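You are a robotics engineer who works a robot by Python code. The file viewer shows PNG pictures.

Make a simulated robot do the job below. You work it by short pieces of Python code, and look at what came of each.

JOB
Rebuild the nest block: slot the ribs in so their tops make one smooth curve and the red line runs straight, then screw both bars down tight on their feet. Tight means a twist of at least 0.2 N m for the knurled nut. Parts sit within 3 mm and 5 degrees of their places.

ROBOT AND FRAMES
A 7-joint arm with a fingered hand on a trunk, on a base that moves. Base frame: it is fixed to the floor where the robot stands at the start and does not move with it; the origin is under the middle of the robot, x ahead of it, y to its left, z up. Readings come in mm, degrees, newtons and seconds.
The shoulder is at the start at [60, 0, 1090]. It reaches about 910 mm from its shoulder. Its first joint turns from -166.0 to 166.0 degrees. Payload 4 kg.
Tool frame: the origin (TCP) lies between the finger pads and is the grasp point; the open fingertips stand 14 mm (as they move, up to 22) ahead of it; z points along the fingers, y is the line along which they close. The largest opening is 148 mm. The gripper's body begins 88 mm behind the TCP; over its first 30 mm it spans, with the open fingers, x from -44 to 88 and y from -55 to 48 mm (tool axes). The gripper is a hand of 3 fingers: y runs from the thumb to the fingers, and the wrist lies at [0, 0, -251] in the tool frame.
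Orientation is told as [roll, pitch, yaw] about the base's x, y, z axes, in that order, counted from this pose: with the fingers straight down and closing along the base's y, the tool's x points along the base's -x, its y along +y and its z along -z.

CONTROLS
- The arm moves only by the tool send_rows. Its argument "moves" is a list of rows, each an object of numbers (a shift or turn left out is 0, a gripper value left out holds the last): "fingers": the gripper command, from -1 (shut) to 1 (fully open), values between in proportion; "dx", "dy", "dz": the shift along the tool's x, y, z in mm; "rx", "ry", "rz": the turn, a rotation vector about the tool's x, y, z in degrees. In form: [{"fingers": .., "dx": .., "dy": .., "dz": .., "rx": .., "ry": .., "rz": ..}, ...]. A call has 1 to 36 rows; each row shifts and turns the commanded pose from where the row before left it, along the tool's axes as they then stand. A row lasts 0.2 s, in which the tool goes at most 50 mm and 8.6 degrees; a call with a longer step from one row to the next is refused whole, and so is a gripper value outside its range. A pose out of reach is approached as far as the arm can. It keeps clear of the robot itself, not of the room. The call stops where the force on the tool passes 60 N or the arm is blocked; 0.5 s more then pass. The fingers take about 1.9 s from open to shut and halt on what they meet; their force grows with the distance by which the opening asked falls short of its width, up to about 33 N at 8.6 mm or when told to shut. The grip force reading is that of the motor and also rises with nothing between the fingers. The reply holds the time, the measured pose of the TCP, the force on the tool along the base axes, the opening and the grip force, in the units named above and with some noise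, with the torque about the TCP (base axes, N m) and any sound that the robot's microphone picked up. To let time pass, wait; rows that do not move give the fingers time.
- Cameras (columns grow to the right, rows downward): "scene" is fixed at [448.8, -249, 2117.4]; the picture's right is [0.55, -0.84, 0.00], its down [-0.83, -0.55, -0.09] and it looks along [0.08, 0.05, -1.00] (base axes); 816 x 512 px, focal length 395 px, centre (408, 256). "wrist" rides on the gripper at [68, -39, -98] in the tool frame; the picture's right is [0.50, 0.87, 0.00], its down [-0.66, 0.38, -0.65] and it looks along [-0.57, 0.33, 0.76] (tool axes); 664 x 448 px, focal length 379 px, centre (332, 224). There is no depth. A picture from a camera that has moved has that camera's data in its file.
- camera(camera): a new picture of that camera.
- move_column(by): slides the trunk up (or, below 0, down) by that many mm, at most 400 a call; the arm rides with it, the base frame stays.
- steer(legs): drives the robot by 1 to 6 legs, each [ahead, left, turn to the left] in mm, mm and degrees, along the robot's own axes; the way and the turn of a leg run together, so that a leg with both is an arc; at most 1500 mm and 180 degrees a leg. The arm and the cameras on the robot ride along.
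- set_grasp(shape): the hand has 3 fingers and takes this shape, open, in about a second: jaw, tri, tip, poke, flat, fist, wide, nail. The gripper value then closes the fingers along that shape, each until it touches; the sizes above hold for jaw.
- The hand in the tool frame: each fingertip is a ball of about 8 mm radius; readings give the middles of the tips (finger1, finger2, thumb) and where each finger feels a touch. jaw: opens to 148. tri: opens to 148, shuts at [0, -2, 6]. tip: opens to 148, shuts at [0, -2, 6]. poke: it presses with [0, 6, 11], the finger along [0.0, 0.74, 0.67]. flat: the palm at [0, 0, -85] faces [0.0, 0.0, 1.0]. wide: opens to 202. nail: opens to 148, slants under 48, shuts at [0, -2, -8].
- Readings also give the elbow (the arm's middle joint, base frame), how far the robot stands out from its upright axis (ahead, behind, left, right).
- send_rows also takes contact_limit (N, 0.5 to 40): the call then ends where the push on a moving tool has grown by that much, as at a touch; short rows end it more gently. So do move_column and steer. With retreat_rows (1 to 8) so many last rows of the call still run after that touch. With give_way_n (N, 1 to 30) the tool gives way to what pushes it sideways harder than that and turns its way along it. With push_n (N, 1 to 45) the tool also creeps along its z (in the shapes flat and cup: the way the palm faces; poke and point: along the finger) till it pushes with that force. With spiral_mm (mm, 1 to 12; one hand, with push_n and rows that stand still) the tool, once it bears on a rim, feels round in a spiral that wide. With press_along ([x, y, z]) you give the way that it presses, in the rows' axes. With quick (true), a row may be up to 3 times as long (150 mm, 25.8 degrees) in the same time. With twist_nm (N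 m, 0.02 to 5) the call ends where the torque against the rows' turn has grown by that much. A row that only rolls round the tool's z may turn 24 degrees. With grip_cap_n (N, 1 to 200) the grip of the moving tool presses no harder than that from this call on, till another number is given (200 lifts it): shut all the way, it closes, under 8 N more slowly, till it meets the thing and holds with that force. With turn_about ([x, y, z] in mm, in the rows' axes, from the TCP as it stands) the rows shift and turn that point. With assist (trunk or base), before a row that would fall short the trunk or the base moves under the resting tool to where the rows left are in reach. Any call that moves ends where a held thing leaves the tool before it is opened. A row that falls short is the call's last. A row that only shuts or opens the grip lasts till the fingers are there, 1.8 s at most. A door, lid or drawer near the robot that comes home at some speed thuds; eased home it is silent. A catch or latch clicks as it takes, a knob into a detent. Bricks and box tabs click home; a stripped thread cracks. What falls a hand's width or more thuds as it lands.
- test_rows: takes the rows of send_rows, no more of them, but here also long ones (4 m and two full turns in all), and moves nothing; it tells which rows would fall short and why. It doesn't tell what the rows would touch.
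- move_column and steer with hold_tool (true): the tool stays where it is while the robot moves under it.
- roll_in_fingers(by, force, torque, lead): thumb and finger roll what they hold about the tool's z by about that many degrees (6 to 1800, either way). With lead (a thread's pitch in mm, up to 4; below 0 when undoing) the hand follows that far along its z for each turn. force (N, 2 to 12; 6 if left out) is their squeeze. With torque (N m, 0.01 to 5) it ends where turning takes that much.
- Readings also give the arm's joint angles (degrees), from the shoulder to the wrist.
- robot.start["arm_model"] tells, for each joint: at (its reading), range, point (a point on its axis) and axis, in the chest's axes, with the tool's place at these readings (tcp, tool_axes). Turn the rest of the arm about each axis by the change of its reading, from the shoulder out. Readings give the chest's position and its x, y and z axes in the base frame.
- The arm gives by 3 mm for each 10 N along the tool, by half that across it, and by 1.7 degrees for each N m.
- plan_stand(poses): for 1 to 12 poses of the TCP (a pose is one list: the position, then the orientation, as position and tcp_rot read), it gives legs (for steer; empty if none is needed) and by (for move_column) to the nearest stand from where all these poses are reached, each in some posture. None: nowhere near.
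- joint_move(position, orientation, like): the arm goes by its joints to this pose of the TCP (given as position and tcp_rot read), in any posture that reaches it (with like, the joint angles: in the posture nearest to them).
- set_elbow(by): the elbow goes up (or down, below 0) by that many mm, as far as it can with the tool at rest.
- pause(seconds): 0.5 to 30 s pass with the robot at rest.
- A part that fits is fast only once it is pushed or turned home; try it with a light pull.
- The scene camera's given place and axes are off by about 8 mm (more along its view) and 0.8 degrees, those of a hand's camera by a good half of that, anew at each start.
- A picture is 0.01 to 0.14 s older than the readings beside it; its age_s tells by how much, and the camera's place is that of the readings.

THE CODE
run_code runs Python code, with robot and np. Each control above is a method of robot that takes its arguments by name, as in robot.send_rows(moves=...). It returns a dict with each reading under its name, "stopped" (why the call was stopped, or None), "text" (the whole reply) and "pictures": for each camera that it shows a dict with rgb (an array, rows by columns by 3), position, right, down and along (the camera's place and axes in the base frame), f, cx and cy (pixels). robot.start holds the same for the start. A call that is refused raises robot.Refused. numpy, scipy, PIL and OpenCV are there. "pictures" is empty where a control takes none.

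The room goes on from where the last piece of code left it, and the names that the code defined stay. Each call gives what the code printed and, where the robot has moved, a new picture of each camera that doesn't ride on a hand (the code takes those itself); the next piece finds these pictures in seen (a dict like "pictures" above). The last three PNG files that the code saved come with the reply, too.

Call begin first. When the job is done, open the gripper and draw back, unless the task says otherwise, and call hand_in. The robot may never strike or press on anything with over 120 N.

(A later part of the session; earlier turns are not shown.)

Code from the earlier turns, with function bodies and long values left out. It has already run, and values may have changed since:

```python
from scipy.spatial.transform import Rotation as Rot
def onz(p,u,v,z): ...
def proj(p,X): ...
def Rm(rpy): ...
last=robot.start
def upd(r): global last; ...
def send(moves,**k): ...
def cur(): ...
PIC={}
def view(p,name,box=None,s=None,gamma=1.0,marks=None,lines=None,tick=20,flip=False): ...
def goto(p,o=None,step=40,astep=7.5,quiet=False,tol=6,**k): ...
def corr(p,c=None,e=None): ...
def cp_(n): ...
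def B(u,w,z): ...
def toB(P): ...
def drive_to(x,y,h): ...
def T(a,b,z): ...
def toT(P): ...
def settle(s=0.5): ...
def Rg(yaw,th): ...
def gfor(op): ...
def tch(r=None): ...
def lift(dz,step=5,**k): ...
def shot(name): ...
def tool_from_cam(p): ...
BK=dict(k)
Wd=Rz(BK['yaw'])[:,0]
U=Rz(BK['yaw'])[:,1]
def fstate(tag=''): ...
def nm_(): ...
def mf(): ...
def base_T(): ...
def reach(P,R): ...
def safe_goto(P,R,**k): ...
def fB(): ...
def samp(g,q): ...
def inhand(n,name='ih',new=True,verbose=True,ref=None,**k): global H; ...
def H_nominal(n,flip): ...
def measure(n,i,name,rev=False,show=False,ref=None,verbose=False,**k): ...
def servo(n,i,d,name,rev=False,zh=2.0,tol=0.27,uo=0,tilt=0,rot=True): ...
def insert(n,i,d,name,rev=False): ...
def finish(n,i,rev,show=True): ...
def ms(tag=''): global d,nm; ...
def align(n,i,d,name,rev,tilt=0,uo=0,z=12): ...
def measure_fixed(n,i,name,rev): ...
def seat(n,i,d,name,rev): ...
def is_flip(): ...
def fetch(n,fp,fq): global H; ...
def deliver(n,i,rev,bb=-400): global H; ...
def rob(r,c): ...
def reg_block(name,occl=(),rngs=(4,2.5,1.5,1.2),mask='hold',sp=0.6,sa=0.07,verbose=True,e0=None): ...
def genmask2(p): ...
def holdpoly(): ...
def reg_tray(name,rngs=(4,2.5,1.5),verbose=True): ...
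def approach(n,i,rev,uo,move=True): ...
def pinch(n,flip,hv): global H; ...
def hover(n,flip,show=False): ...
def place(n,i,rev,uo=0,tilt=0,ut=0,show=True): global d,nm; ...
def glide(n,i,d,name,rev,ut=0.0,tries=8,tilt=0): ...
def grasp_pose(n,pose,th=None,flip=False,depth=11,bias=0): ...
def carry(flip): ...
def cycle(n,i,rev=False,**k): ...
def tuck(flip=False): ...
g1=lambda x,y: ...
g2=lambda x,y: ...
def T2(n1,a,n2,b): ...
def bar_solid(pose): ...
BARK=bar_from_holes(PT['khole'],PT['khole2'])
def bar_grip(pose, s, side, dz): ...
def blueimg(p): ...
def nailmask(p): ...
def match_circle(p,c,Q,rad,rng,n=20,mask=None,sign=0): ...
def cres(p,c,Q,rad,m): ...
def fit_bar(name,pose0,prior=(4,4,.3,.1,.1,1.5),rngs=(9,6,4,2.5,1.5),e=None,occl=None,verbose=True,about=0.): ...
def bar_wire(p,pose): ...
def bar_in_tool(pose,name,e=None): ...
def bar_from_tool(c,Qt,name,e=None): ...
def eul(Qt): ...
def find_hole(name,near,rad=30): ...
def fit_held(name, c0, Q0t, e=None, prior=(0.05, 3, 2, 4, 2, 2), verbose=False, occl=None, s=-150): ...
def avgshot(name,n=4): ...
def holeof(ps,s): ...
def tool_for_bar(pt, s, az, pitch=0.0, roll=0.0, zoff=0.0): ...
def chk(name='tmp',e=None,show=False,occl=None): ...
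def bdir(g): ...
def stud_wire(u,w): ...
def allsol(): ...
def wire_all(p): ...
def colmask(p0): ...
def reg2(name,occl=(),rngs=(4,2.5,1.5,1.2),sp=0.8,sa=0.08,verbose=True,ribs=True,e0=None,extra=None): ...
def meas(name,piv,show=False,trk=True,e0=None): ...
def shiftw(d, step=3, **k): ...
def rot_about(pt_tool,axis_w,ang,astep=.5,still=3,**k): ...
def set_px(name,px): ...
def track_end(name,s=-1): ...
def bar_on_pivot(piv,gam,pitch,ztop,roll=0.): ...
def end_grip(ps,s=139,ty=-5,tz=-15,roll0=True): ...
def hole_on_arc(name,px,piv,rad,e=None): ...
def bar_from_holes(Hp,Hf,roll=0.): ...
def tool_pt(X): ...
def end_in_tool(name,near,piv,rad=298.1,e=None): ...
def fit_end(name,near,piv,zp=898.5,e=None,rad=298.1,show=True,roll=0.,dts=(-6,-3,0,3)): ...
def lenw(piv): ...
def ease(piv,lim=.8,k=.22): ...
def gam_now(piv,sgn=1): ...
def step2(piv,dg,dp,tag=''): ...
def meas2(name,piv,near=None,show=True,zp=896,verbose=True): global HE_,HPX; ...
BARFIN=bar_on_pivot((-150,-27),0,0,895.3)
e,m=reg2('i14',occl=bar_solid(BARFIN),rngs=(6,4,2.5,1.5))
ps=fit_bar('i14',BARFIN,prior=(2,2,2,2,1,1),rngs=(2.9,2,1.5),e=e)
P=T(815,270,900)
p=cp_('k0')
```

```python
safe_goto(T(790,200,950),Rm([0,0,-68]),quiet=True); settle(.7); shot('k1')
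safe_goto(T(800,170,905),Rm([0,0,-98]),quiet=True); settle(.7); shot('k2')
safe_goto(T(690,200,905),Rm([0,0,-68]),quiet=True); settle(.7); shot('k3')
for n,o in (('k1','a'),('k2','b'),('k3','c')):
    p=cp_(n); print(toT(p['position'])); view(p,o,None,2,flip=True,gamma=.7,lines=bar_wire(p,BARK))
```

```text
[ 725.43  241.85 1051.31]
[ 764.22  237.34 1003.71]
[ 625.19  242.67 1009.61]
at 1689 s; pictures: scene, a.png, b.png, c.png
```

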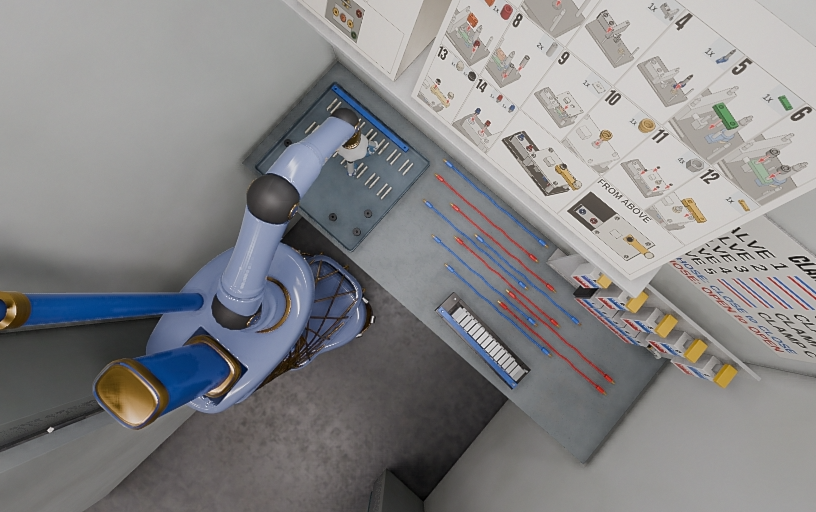

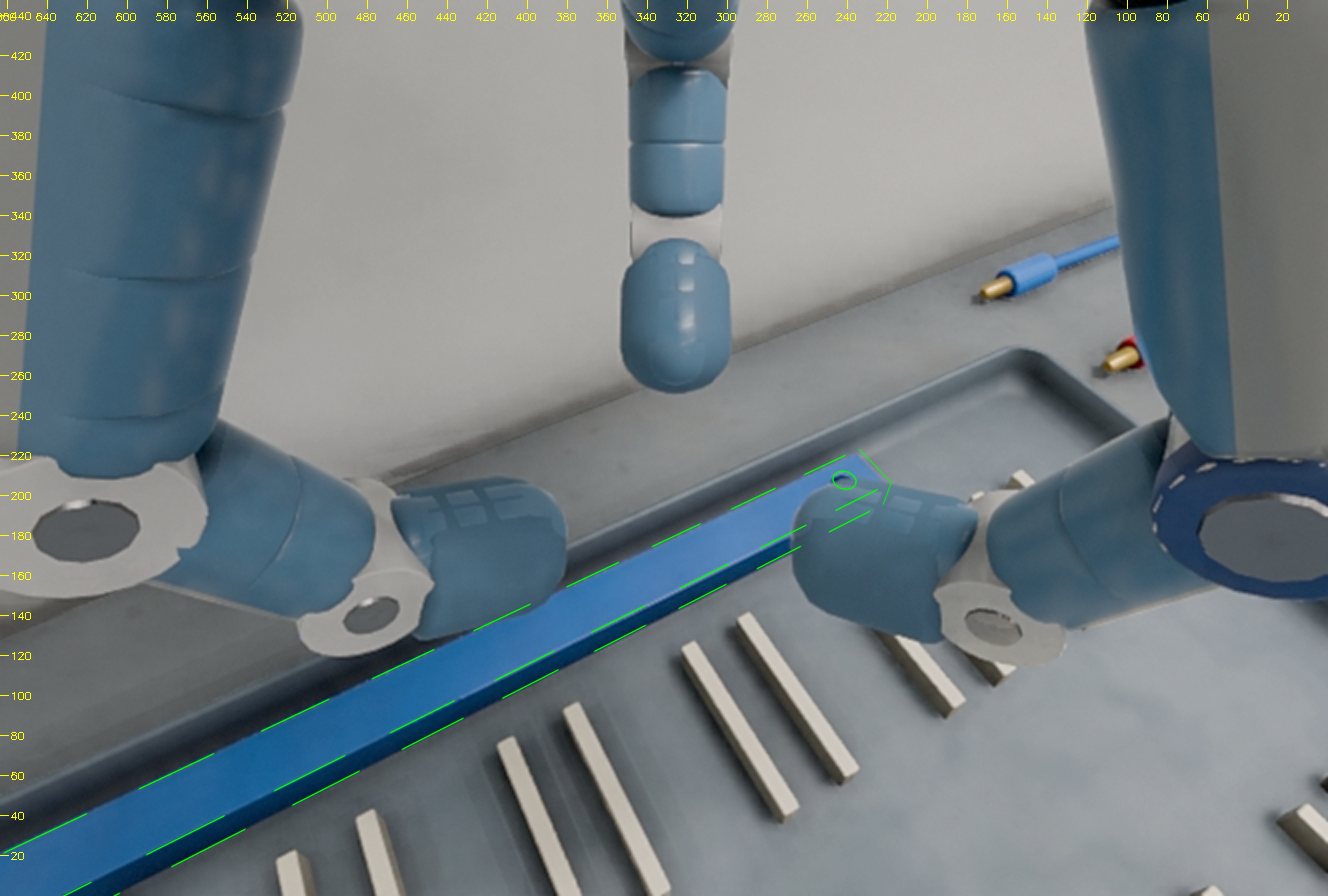

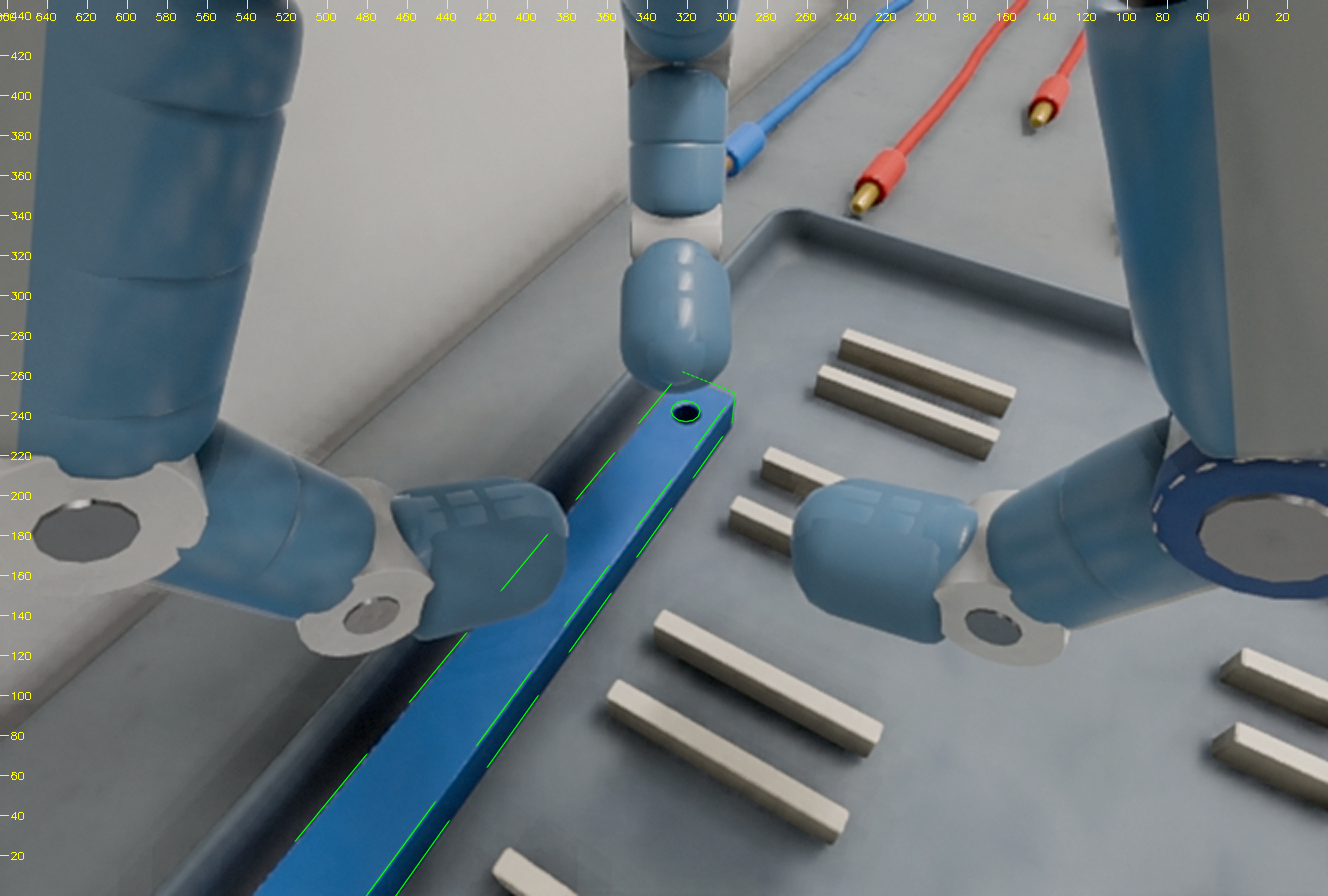

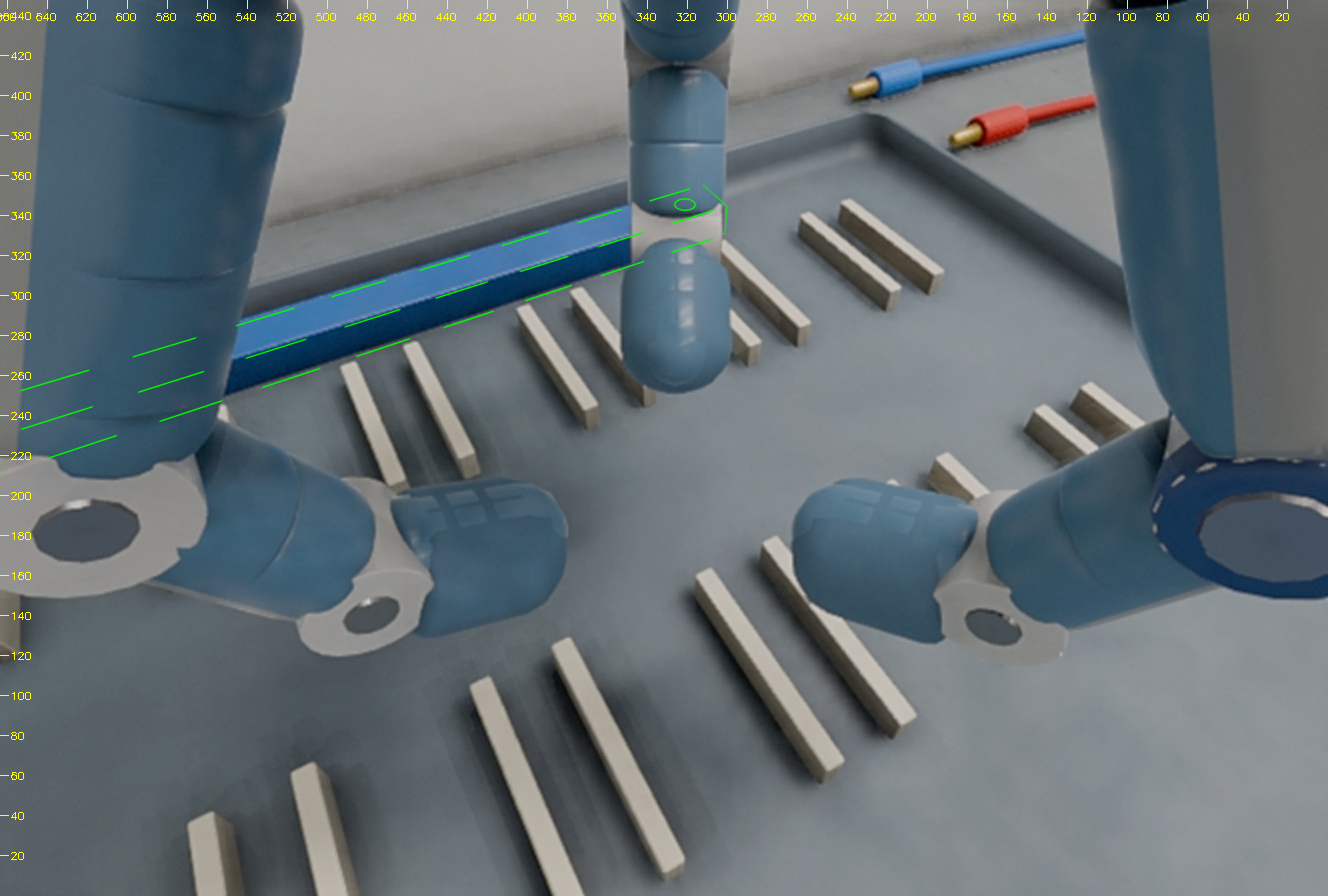

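```python
def F2(X,Y): return 664-X/2,448-Y/2
for n,pts in (('k2',[(160,890),(530,475),(625,372)]),('k3',[(250,285),(620,180),(850,113)]),('k1',[(0,803),(320,660),(570,552),(1000,350)])):
    for z in (866,870,874): print(n,z,[toT(onz(cp_(n),*F2(*q),z))[:2] for q in pts])
print('rails')
for z in (863,865):
  for n,pts in (('k2',[(617,680),(607,697),(849,812),(663,610),(654,625),(882,726),(508,848),(737,495),(770,448)]),('k3',[(349,362),(410,342),(525,305),(577,288)]),('k0',[(600,619),(654,619),(759,621),(812,621),(440,635),(497,622)])):
    print(n,z,[toT(onz(cp_(n),*F2(*q),z))[:2] for q in pts])
print(toT(BARK[:3]))
```

```text
k2 866 [array([845.63, 253.95]), array([845.14, 155.81]), array([844.22, 115.03])]
k2 870 [array([843.27, 253.47]), array([842.79, 158.18]), array([841.89, 118.58])]
k2 874 [array([840.9 , 252.99]), array([840.44, 160.54]), array([839.57, 122.13])]
k3 866 [array([852.05, 258.47]), array([850.33, 131.59]), array([850.09,  26.83])]
k3 870 [array([845.73, 258.03]), array([844.06, 134.68]), array([843.82,  32.84])]
k3 874 [array([839.41, 257.59]), array([837.79, 137.78]), array([837.56,  38.85])]
k1 866 [array([845.77, 347.82]), array([844.61, 275.75]), array([842.31, 205.26]), array([843.08,  32.58])]
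k1 870 [array([843.17, 345.54]), array([842.03, 275.02]), array([839.78, 206.05]), array([840.54,  37.09])]
k1 874 [array([840.57, 343.25]), array([839.46, 274.29]), array([837.26, 206.84]), array([838.01,  41.61])]
rails
k2 863 [array([801.91, 187.08]), array([801.77, 190.92]), array([754.21, 187.41]), array([801.68, 169.44]), array([801.58, 173.33]), array([754.17, 170.08]), array([802.16, 221.34]), array([801.53, 134.75]), array([800.87, 117.58])]
k3 863 [array([806.27, 241.12]), array([806.04, 223.56]), array([805.25, 187.94]), array([804.99, 170.57])]
k0 863 [array([803.94, 294.15]), array([803.96, 276.3 ]), array([803.27, 241.62]), array([803.29, 224.1 ]), array([798.13, 345.85]), array([802.81, 328.  ])]
k2 865 [array([801.37, 187.8 ]), array([801.23, 191.58]), array([754.35, 188.12]), array([801.14, 170.4 ]), array([801.05, 174.24]), array([754.31, 171.03]), array([801.62, 221.57]), array([801.  , 136.21]), array([800.35, 119.28])]
k3 865 [array([803.8 , 241.14]), array([803.57, 223.82]), array([802.79, 188.69]), array([802.54, 171.55])]
k0 865 [array([802.87, 293.97]), array([802.89, 276.28]), array([802.21, 241.91]), array([802.23, 224.54]), array([797.12, 345.22]), array([801.76, 327.52])]
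[824.16 270.75 867.43]
at 1689 s; pictures: none, as the robot has not moved
```

```python
lift(35,step=10)
upd(robot.set_grasp(shape='tip')); send([{'fingers':gfor(40)}],grip_cap_n=200); settle(.5); fstate()
th=np.array(last['fingertips'][2]); th[0]=0
Rd=Rg(-97.8,15); print(Rd[:,2],Rd[:,1])
if Rd[0,2]<0: Rd=Rg(-97.8,-15)
tip=T(822.5,270.7,867+8)
P=tip-Rd@th; print(toT(P),reach(P,Rd),[toT(P+Rd@np.array(f)) for f in last['fingertips']])
safe_goto(P+[0,0,50],Rd,quiet=True); safe_goto(P+[0,0,10],Rd,step=8,quiet=True); settle(.7); shot('k4')
Pt,Rt=tool_from_cam(PIC['k4']); print(toT(Pt+Rt@th))
p=cp_('k4'); view(p,'a',None,2,flip=True,gamma=.7,lines=bar_wire(p,BARK))
```

```text
t 1693.7 op 38.9 gf 0.0 [[24.2, 13.8, 6.2], [-24.1, 13.6, 6.2], [-0.4, -28.2, 5.5]] [0.15, 0.07, 0.29] []
[-0.26  0.04 -0.97] [ 0.96 -0.13 -0.26]
[848.32 270.7  887.61] 625.2660149210635 [array([863.25, 294.9 , 885.19]), array([863.06, 246.6 , 885.14]), array([822.5, 270.3, 875. ])]
[821.48 269.84 885.45]
at 1698 s; pictures: scene, a.png
```

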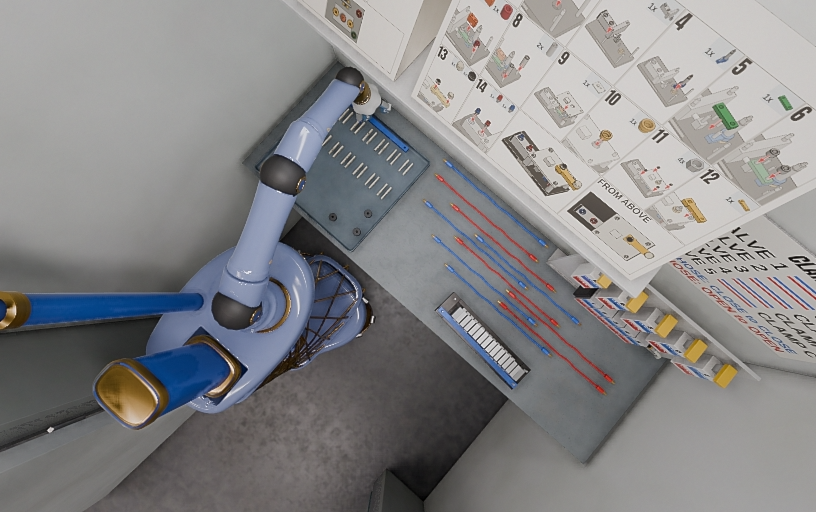

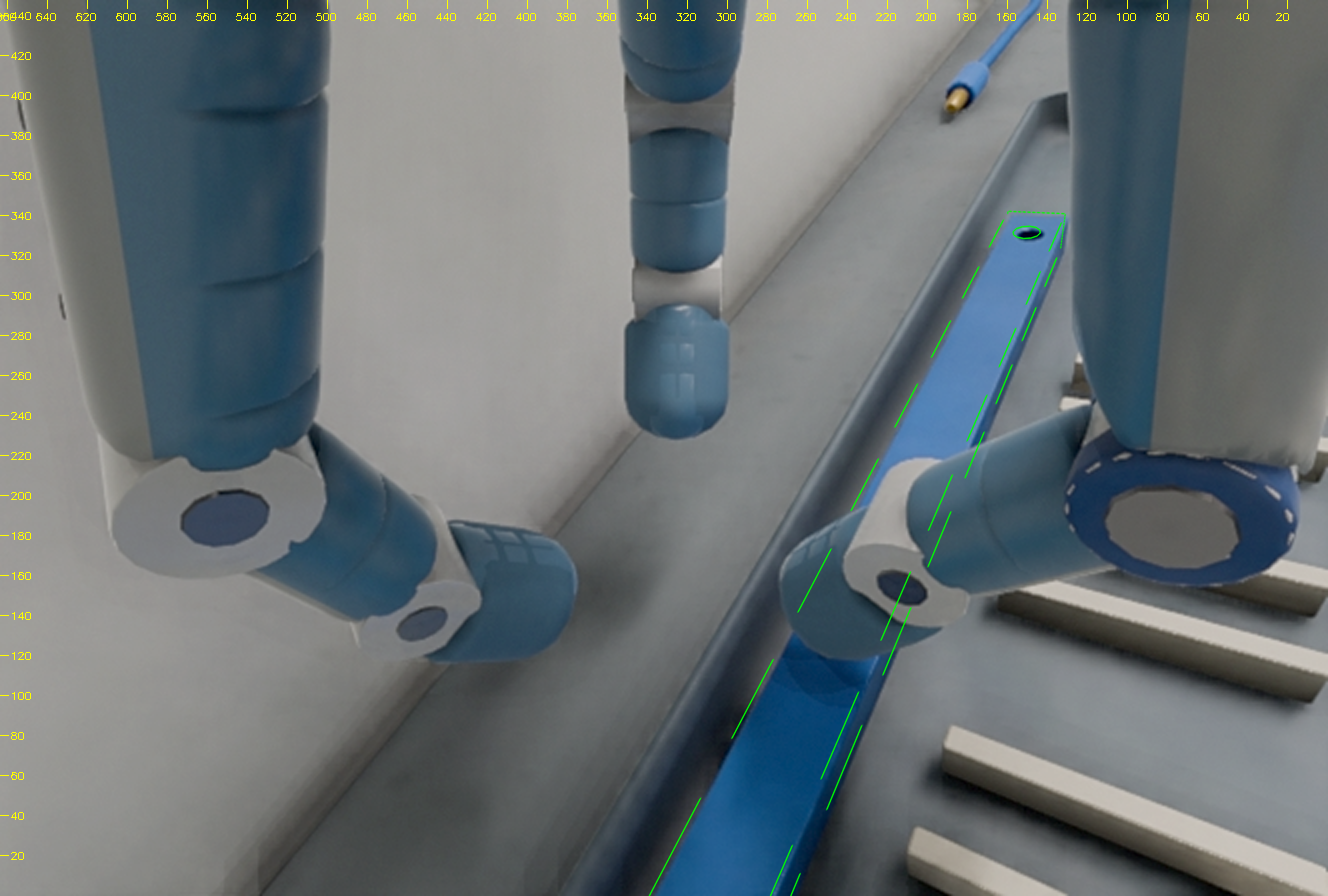

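```python
Ta=T(1,0,0)-T(0,0,0); Tb=T(0,1,0)-T(0,0,0)
shiftw(1.0*Ta+[0,0,-14],step=1.5,contact_limit=3); print(last['stopped']); settle(.5); fstate()
def drag(d,N=4,step=2):
    _,Ra=cur(); return shiftw(d,step=step,push_n=N,press_along=[float(v) for v in Ra.T@[0,0,-1]])
drag(-5*Ta-10*Tb); fstate(); print(toT(cur()[0])); shot('k5')
h=find_hole('k5',(150,350),rad=30); print(h, toT(onz(cp_('k5'),*h[0],867.4)), toT(holeof(BARK,-150)))
p=cp_('k5'); view(p,'a',None,2,flip=True,gamma=.7,lines=bar_wire(p,BARK))
```

```text
stopped in row 9: the force on the tool changed by as much as was asked; the commanded pose now lies on the row's line, as far along as the tool got
 t 1700.4 op 39.6 gf 0.1 [[24.2, 13.8, 6.2], [-24.1, 13.6, 6.2], [-0.4, -28.2, 5.5]] [0.3, 0.11, 1.08] ['touch: [-, -, [0.2, -29.5, 14.5]]']
 t 1702.3 op 39.4 gf 0.0 [[24.2, 13.8, 6.2], [-24.1, 13.6, 6.2], [-0.3, -27.0, 6.5]] [0.75, 1.12, 4.17] ['touch: [-, -, [-0.4, -29.4, 14.1]]']
[845.65 260.68 888.  ]
(array([157.29, 341.75]), np.float32(48.596027)) [822.93 118.52 867.4 ] [822.96 120.75 867.43]
at 1702 s; pictures: scene, a.png
```

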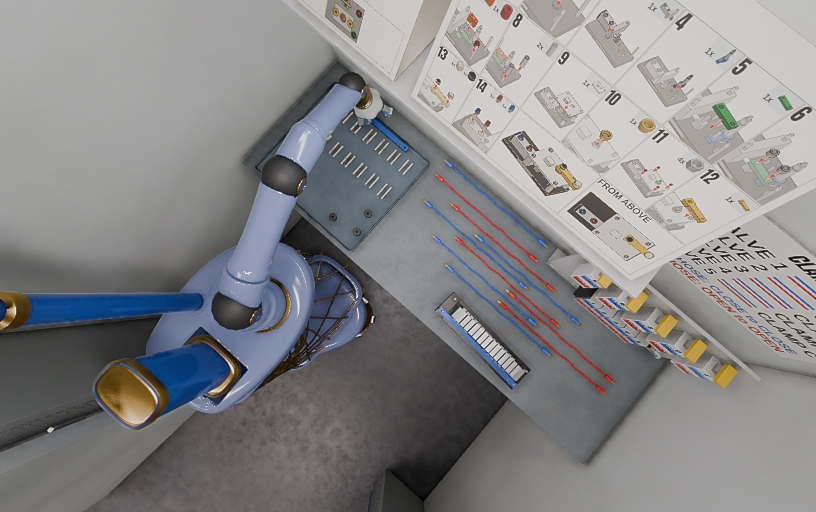

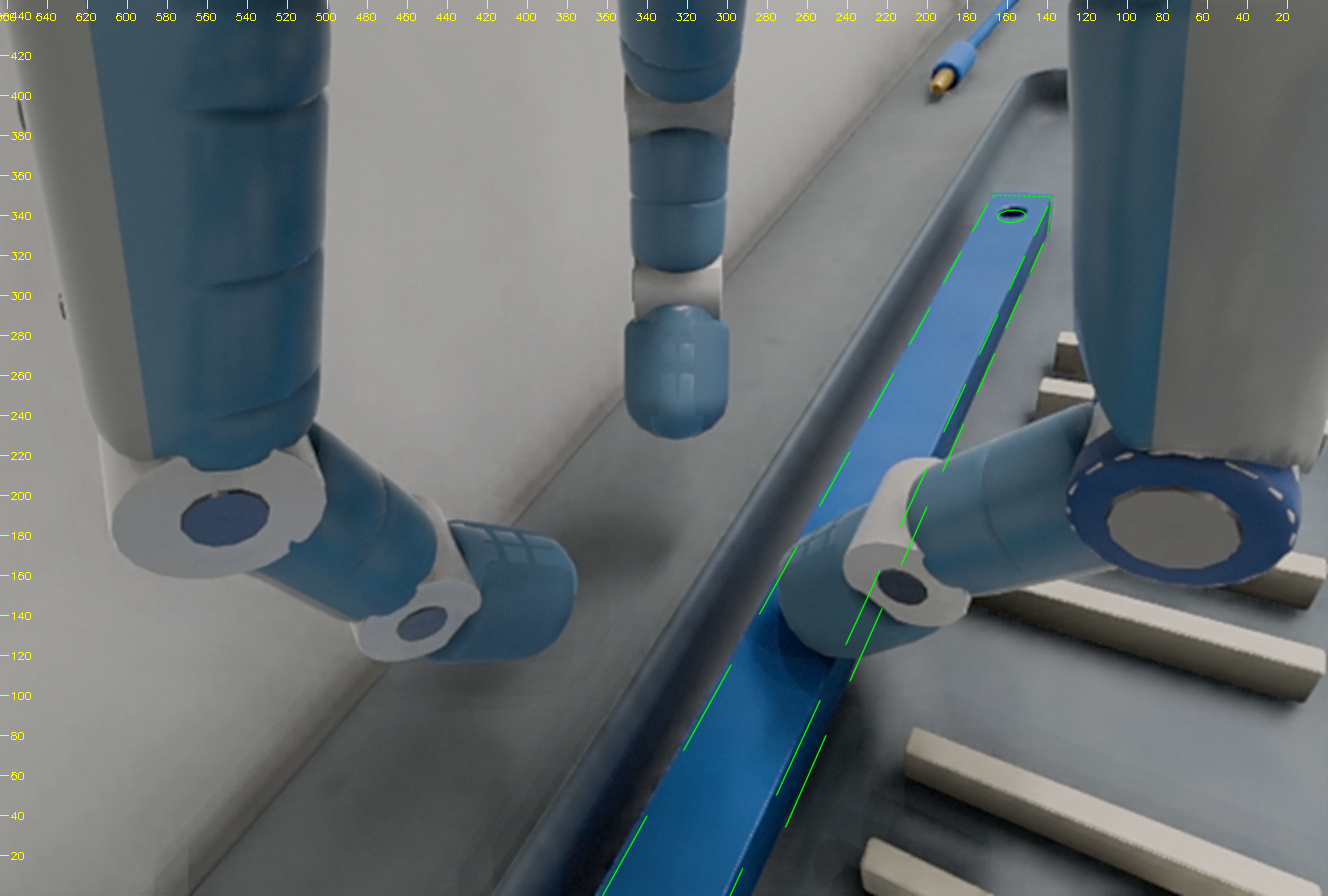

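```python
shiftw([0,0,12],step=4)
HR=T(822.9,119.5,867.4); tip=HR+[0,0,8]
P=tip-Rd@th
safe_goto(P+[0,0,12]+25*Tb,Rd,step=20,quiet=True); settle(.5); shot('k6')
p=cp_('k6'); q=proj(p,HR); h=find_hole('k6',q,rad=25); print(q,h)
if h is not None: HR=onz(p,*h[0],867.4); print(toT(HR))
view(p,'b',None,2,flip=True,gamma=.7,marks=[HR])
P=HR+[0,0,8]-Rd@th
Pt,Rt=tool_from_cam(PIC['k6']); shiftw(P+[0,0,5]-Pt,step=4); settle(.5); shot('k7')
Pt,Rt=tool_from_cam(PIC['k7']); d=HR-(Pt+Rt@th); print(d@Ta,d@Tb,d[2])
shiftw([d[0],d[1],0]); shiftw([0,0,-9],step=1.2,contact_limit=3); print(last['stopped']); settle(.5); fstate(); shot('k8')
Pt,Rt=tool_from_cam(PIC['k8']); d=HR-(Pt+Rt@th); print(d@Ta,d@Tb,d[2])
view(cp_('k8'),'a',None,2,flip=True,gamma=.7,marks=[HR])
```

```text
[216.   171.97] None
-1.5546085956522149 0.8478817227458049 -12.280088483884924
stopped in row 6: the force on the tool changed by as much as was asked; the commanded pose now lies on the row's line, as far along as the tool got
 t 1711.7 op 39.3 gf 0.0 [[24.2, 13.8, 6.2], [-24.1, 13.6, 6.2], [0.5, -27.0, 5.7]] [-0.38, 0.24, 1.03] ['touch: [-, -, [-0.4, -30.2, 14.9]]']
-0.331296959168498 -0.8602858896253467 -8.337043790937969
at 1712 s; pictures: scene, b.png, a.png
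```

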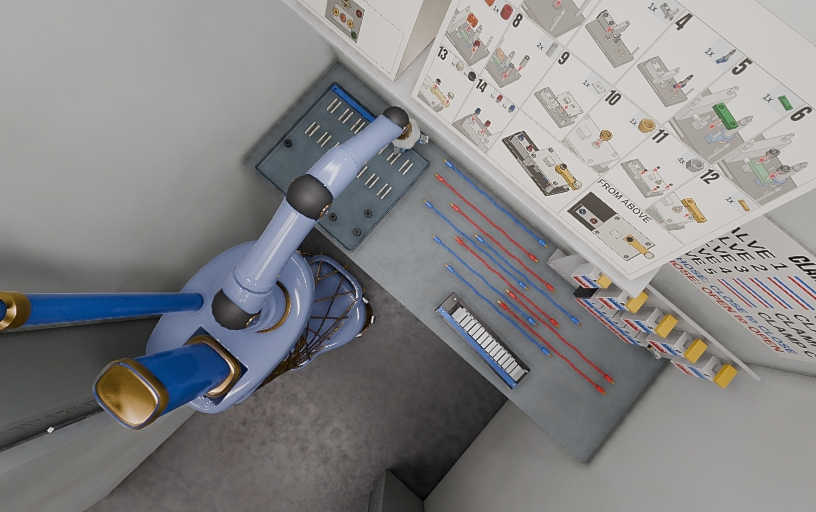

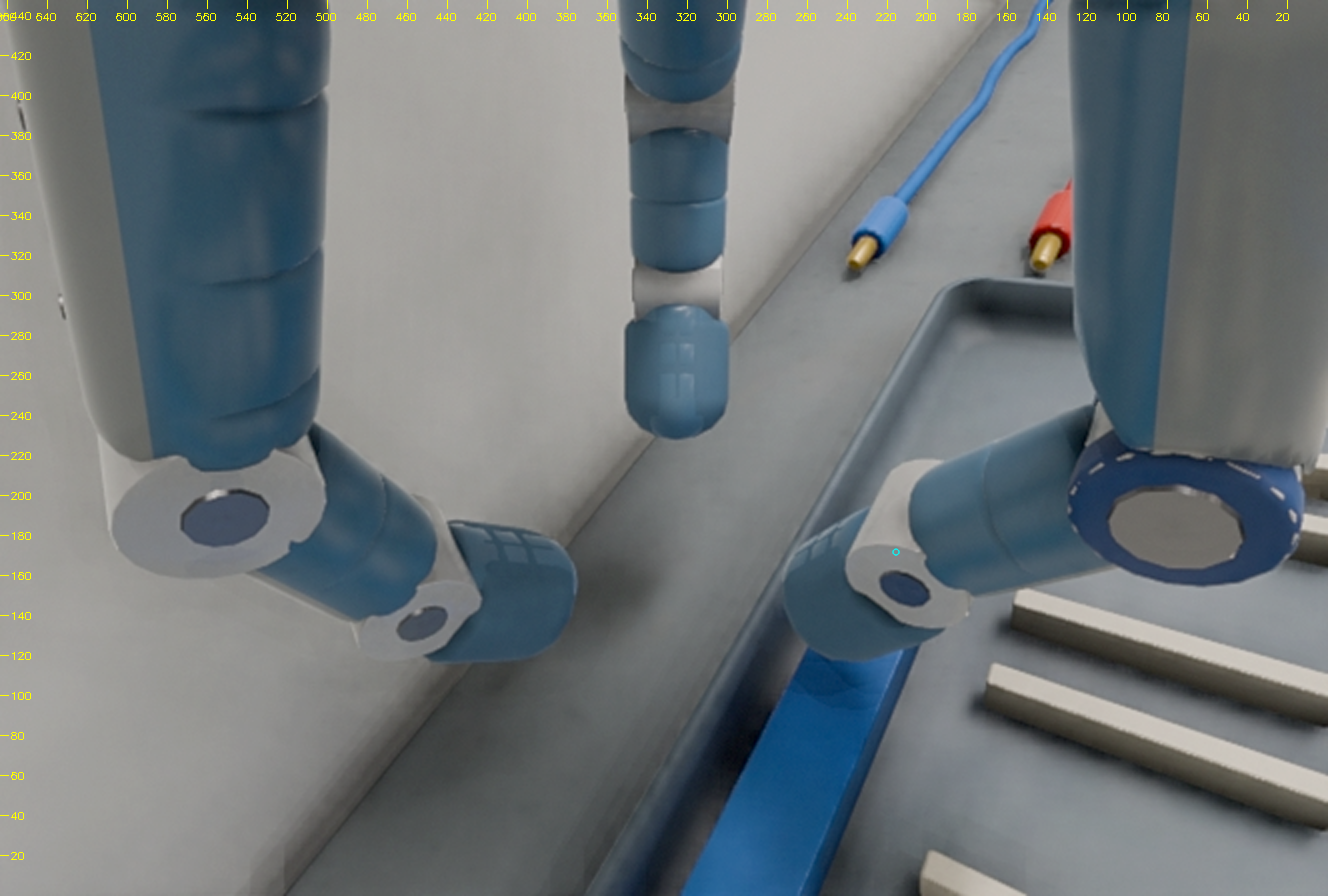

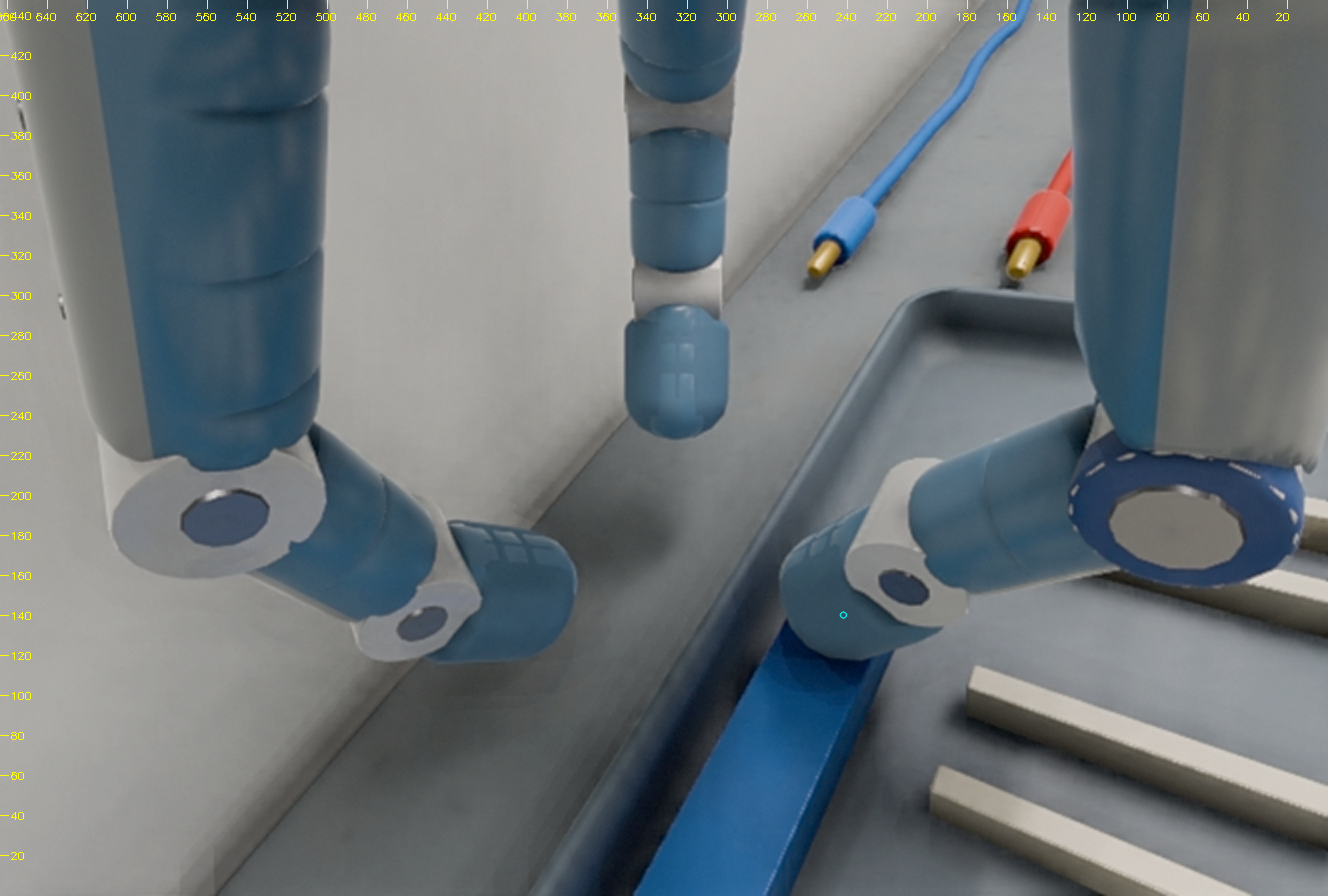

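```python
drag(np.zeros(3)+1e-3); fstate()
drag(-7*Ta-3*Tb,step=1.2); fstate(); print(toT(cur()[0])); shot('k9')
p=cp_('k9'); view(p,'a',None,2,flip=True,gamma=.7,lines=bar_wire(p,BARK))
```

```text
t 1712.7 op 39.9 gf 0.0 [[24.2, 13.8, 6.2], [-24.1, 13.6, 6.2], [0.8, -26.5, 5.9]] [-0.23, 0.03, 2.76] ['touch: [-, -, [-0.8, -29.5, 15.4]]']
 t 1714.9 op 40.3 gf 0.1 [[24.2, 13.8, 6.2], [-24.1, 13.6, 6.2], [-0.2, -28.7, 5.9]] [1.18, -0.14, 4.43] ['touch: [-, -, [0.0, -31.2, 14.9]]']
[841.6  114.88 888.9 ]
at 1715 s; pictures: scene, a.png
```

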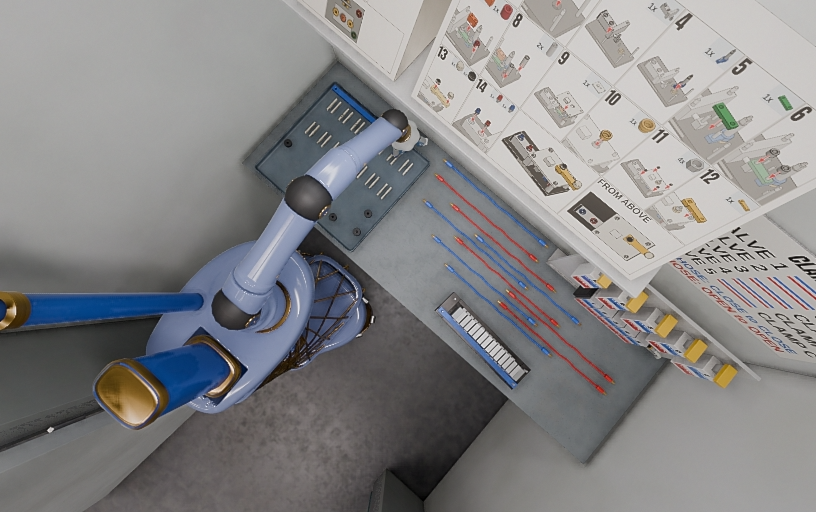

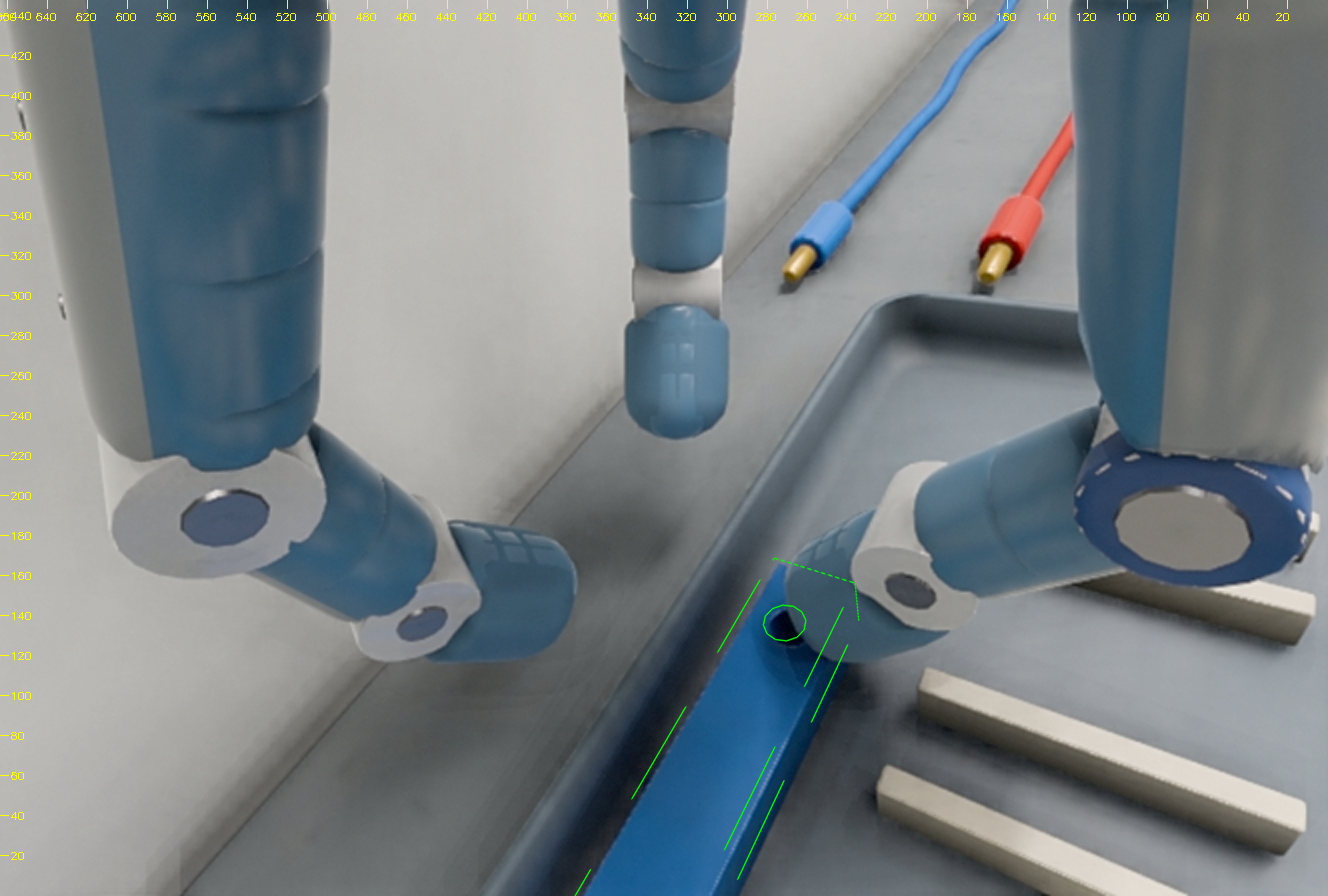

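```python
shiftw([0,0,45],step=8)
goto(cur()[0]-40*Ta+[0,0,10],None,step=15,quiet=True)
send([{'fingers':gfor(70)}]); settle(.5); fstate(); tips=np.array(last['fingertips']); th=tips[2].copy(); th[0]=0
Rv=Rm([0,0,-7.8]); Rd=Rot.from_rotvec(Tb*-5,degrees=True).as_matrix()@Rot.from_rotvec(Ta*18,degrees=True).as_matrix()@Rv
print(Rd[:,2]@Ta,Rd[:,2]@Tb)
tip=T(827,95,865); P=tip-Rd@th
print(toT(P),reach(P,Rd),[toT(P+Rd@f) for f in tips],toT(P+Rd@[-73,36,-44]),toT(P+Rd@[-44,0,-120]))
safe_goto(P+[0,0,50]-10*Ta,Rd,quiet=True); safe_goto(P+[0,0,18],Rd,step=8,quiet=True); settle(.7); shot('k10')
Pt,Rt=tool_from_cam(PIC['k10']); print(toT(Pt+Rt@th))
p=cp_('k10'); view(p,'a',None,2,flip=True,gamma=.7,lines=bar_wire(p,BARK))
```

```text
t 1719.3 op 69.1 gf 0.0 [[36.8, 21.6, 6.8], [-37.5, 20.6, 6.0], [0.7, -42.3, 5.5]] [0.3, 0.47, 0.22] []
0.08289003707270437 0.3090169943749475
[825.4  133.53 883.23] 625.0114856497954 [array([788.73, 156.17, 880.23]), array([862.7 , 154.98, 887.16]), array([826.3 ,  95.  , 864.94])] [893.51 154.17 942.36] [ 859.29   96.45 1000.76]
[827.13  95.16 884.3 ]
at 1725 s; pictures: scene, a.png
```

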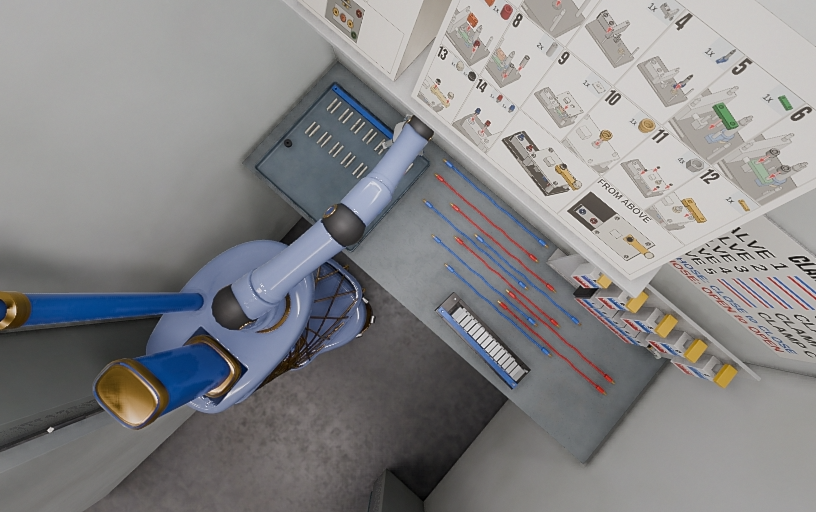

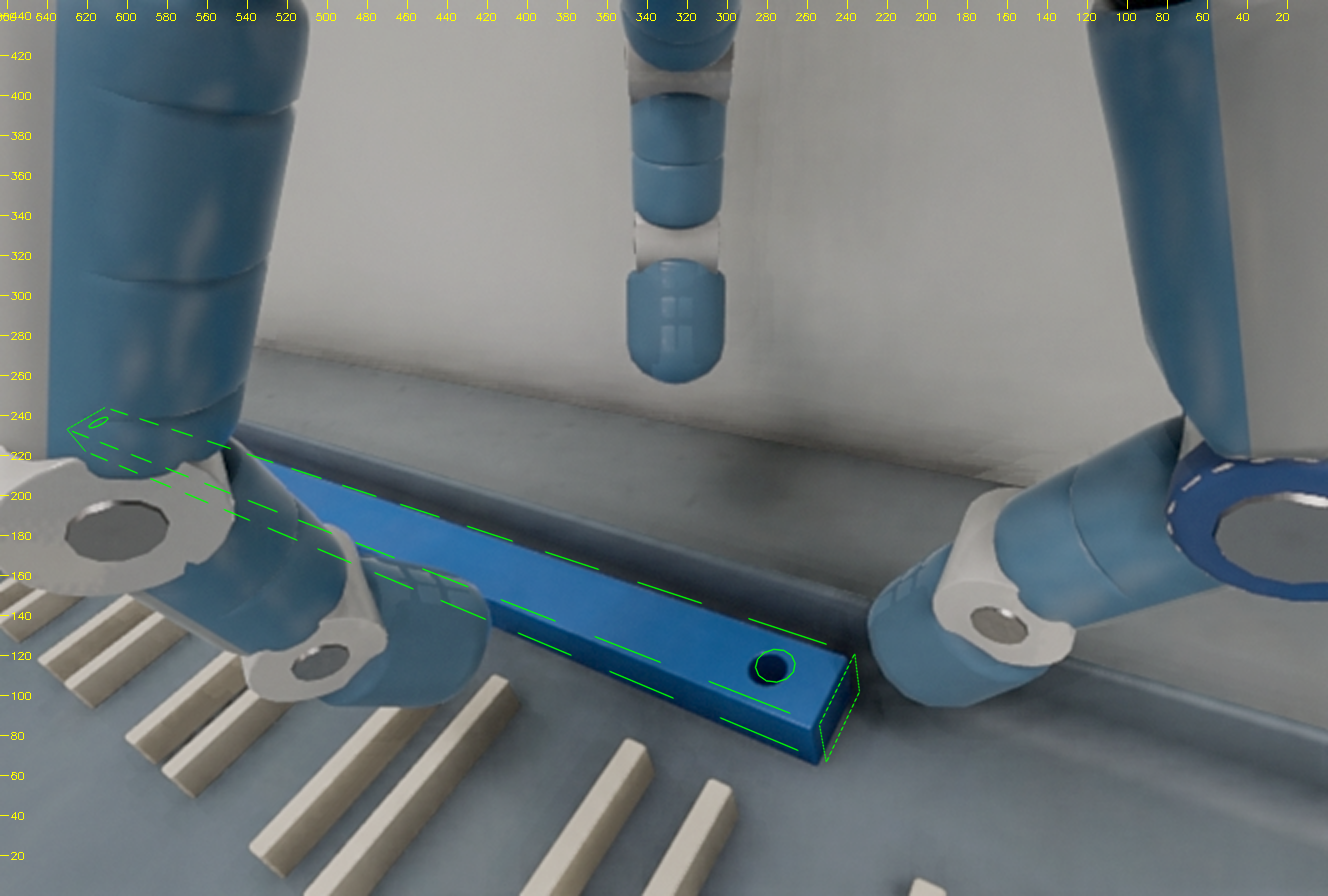

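```python
shiftw([0,0,-18.5],step=2,contact_limit=3); print(last['stopped']); settle(.5); fstate(); shot('k11')
Pt,Rt=tool_from_cam(PIC['k11']); tt=toT(Pt+Rt@th); print(tt)
if not last['stopped'] or tt[2]<868:
    shiftw((102.3-tt[1])*Tb,step=1,contact_limit=4); print(last['stopped']); fstate()
    for i in range(3):
        shiftw(2.2*Tb-3.5*Ta,step=1,contact_limit=5); print(last['stopped']); fstate(); shot('k12')
        Pt,Rt=tool_from_cam(PIC['k12']); p=cp_('k12'); h=find_hole('k12',proj(p,Pt+Rt@th+18*Tb-7*Ta),rad=30)
        print(toT(Pt+Rt@th), None if h is None else toT(onz(p,*h[0],867.4)))
view(p,'a',None,2,flip=True,gamma=.7,lines=bar_wire(p,BARK))
```

```text
None
 t 1727.9 op 69.5 gf 0.1 [[36.8, 21.6, 6.8], [-37.5, 20.6, 6.0], [0.7, -42.3, 5.5]] [0.29, 0.18, -0.38] []
[826.79  94.72 864.42]
None
 t 1730.3 op 69.5 gf 0.0 [[36.8, 21.6, 6.8], [-37.5, 20.6, 6.0], [0.7, -42.3, 5.5]] [-0.15, -0.33, -0.32] []
None
 t 1732.1 op 69.4 gf 0.0 [[36.8, 21.6, 6.8], [-37.5, 20.6, 6.0], [0.7, -42.3, 5.5]] [-0.2, -0.5, -0.46] ['touch: [-, -, [0.1, -36.2, 7.7]]']
[824.09 104.34 865.18] [820.16 123.24 867.4 ]
None
 t 1733.9 op 70.7 gf 0.0 [[36.8, 21.6, 6.8], [-37.5, 20.6, 6.0], [-0.2, -43.8, 5.8]] [0.11, -0.3, -0.43] []
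[819.49 107.29 865.06] [819.05 125.77 867.4 ]
None
 t 1735.9 op 69.4 gf 0.1 [[36.8, 21.6, 6.8], [-37.5, 20.6, 6.0], [0.0, -43.1, 5.9]] [0.09, -0.51, 0.99] ['touch: [-, -, [-0.6, -35.7, 7.9]]']
[816.41 107.82 864.26] None
at 1736 s; pictures: scene, a.png
```

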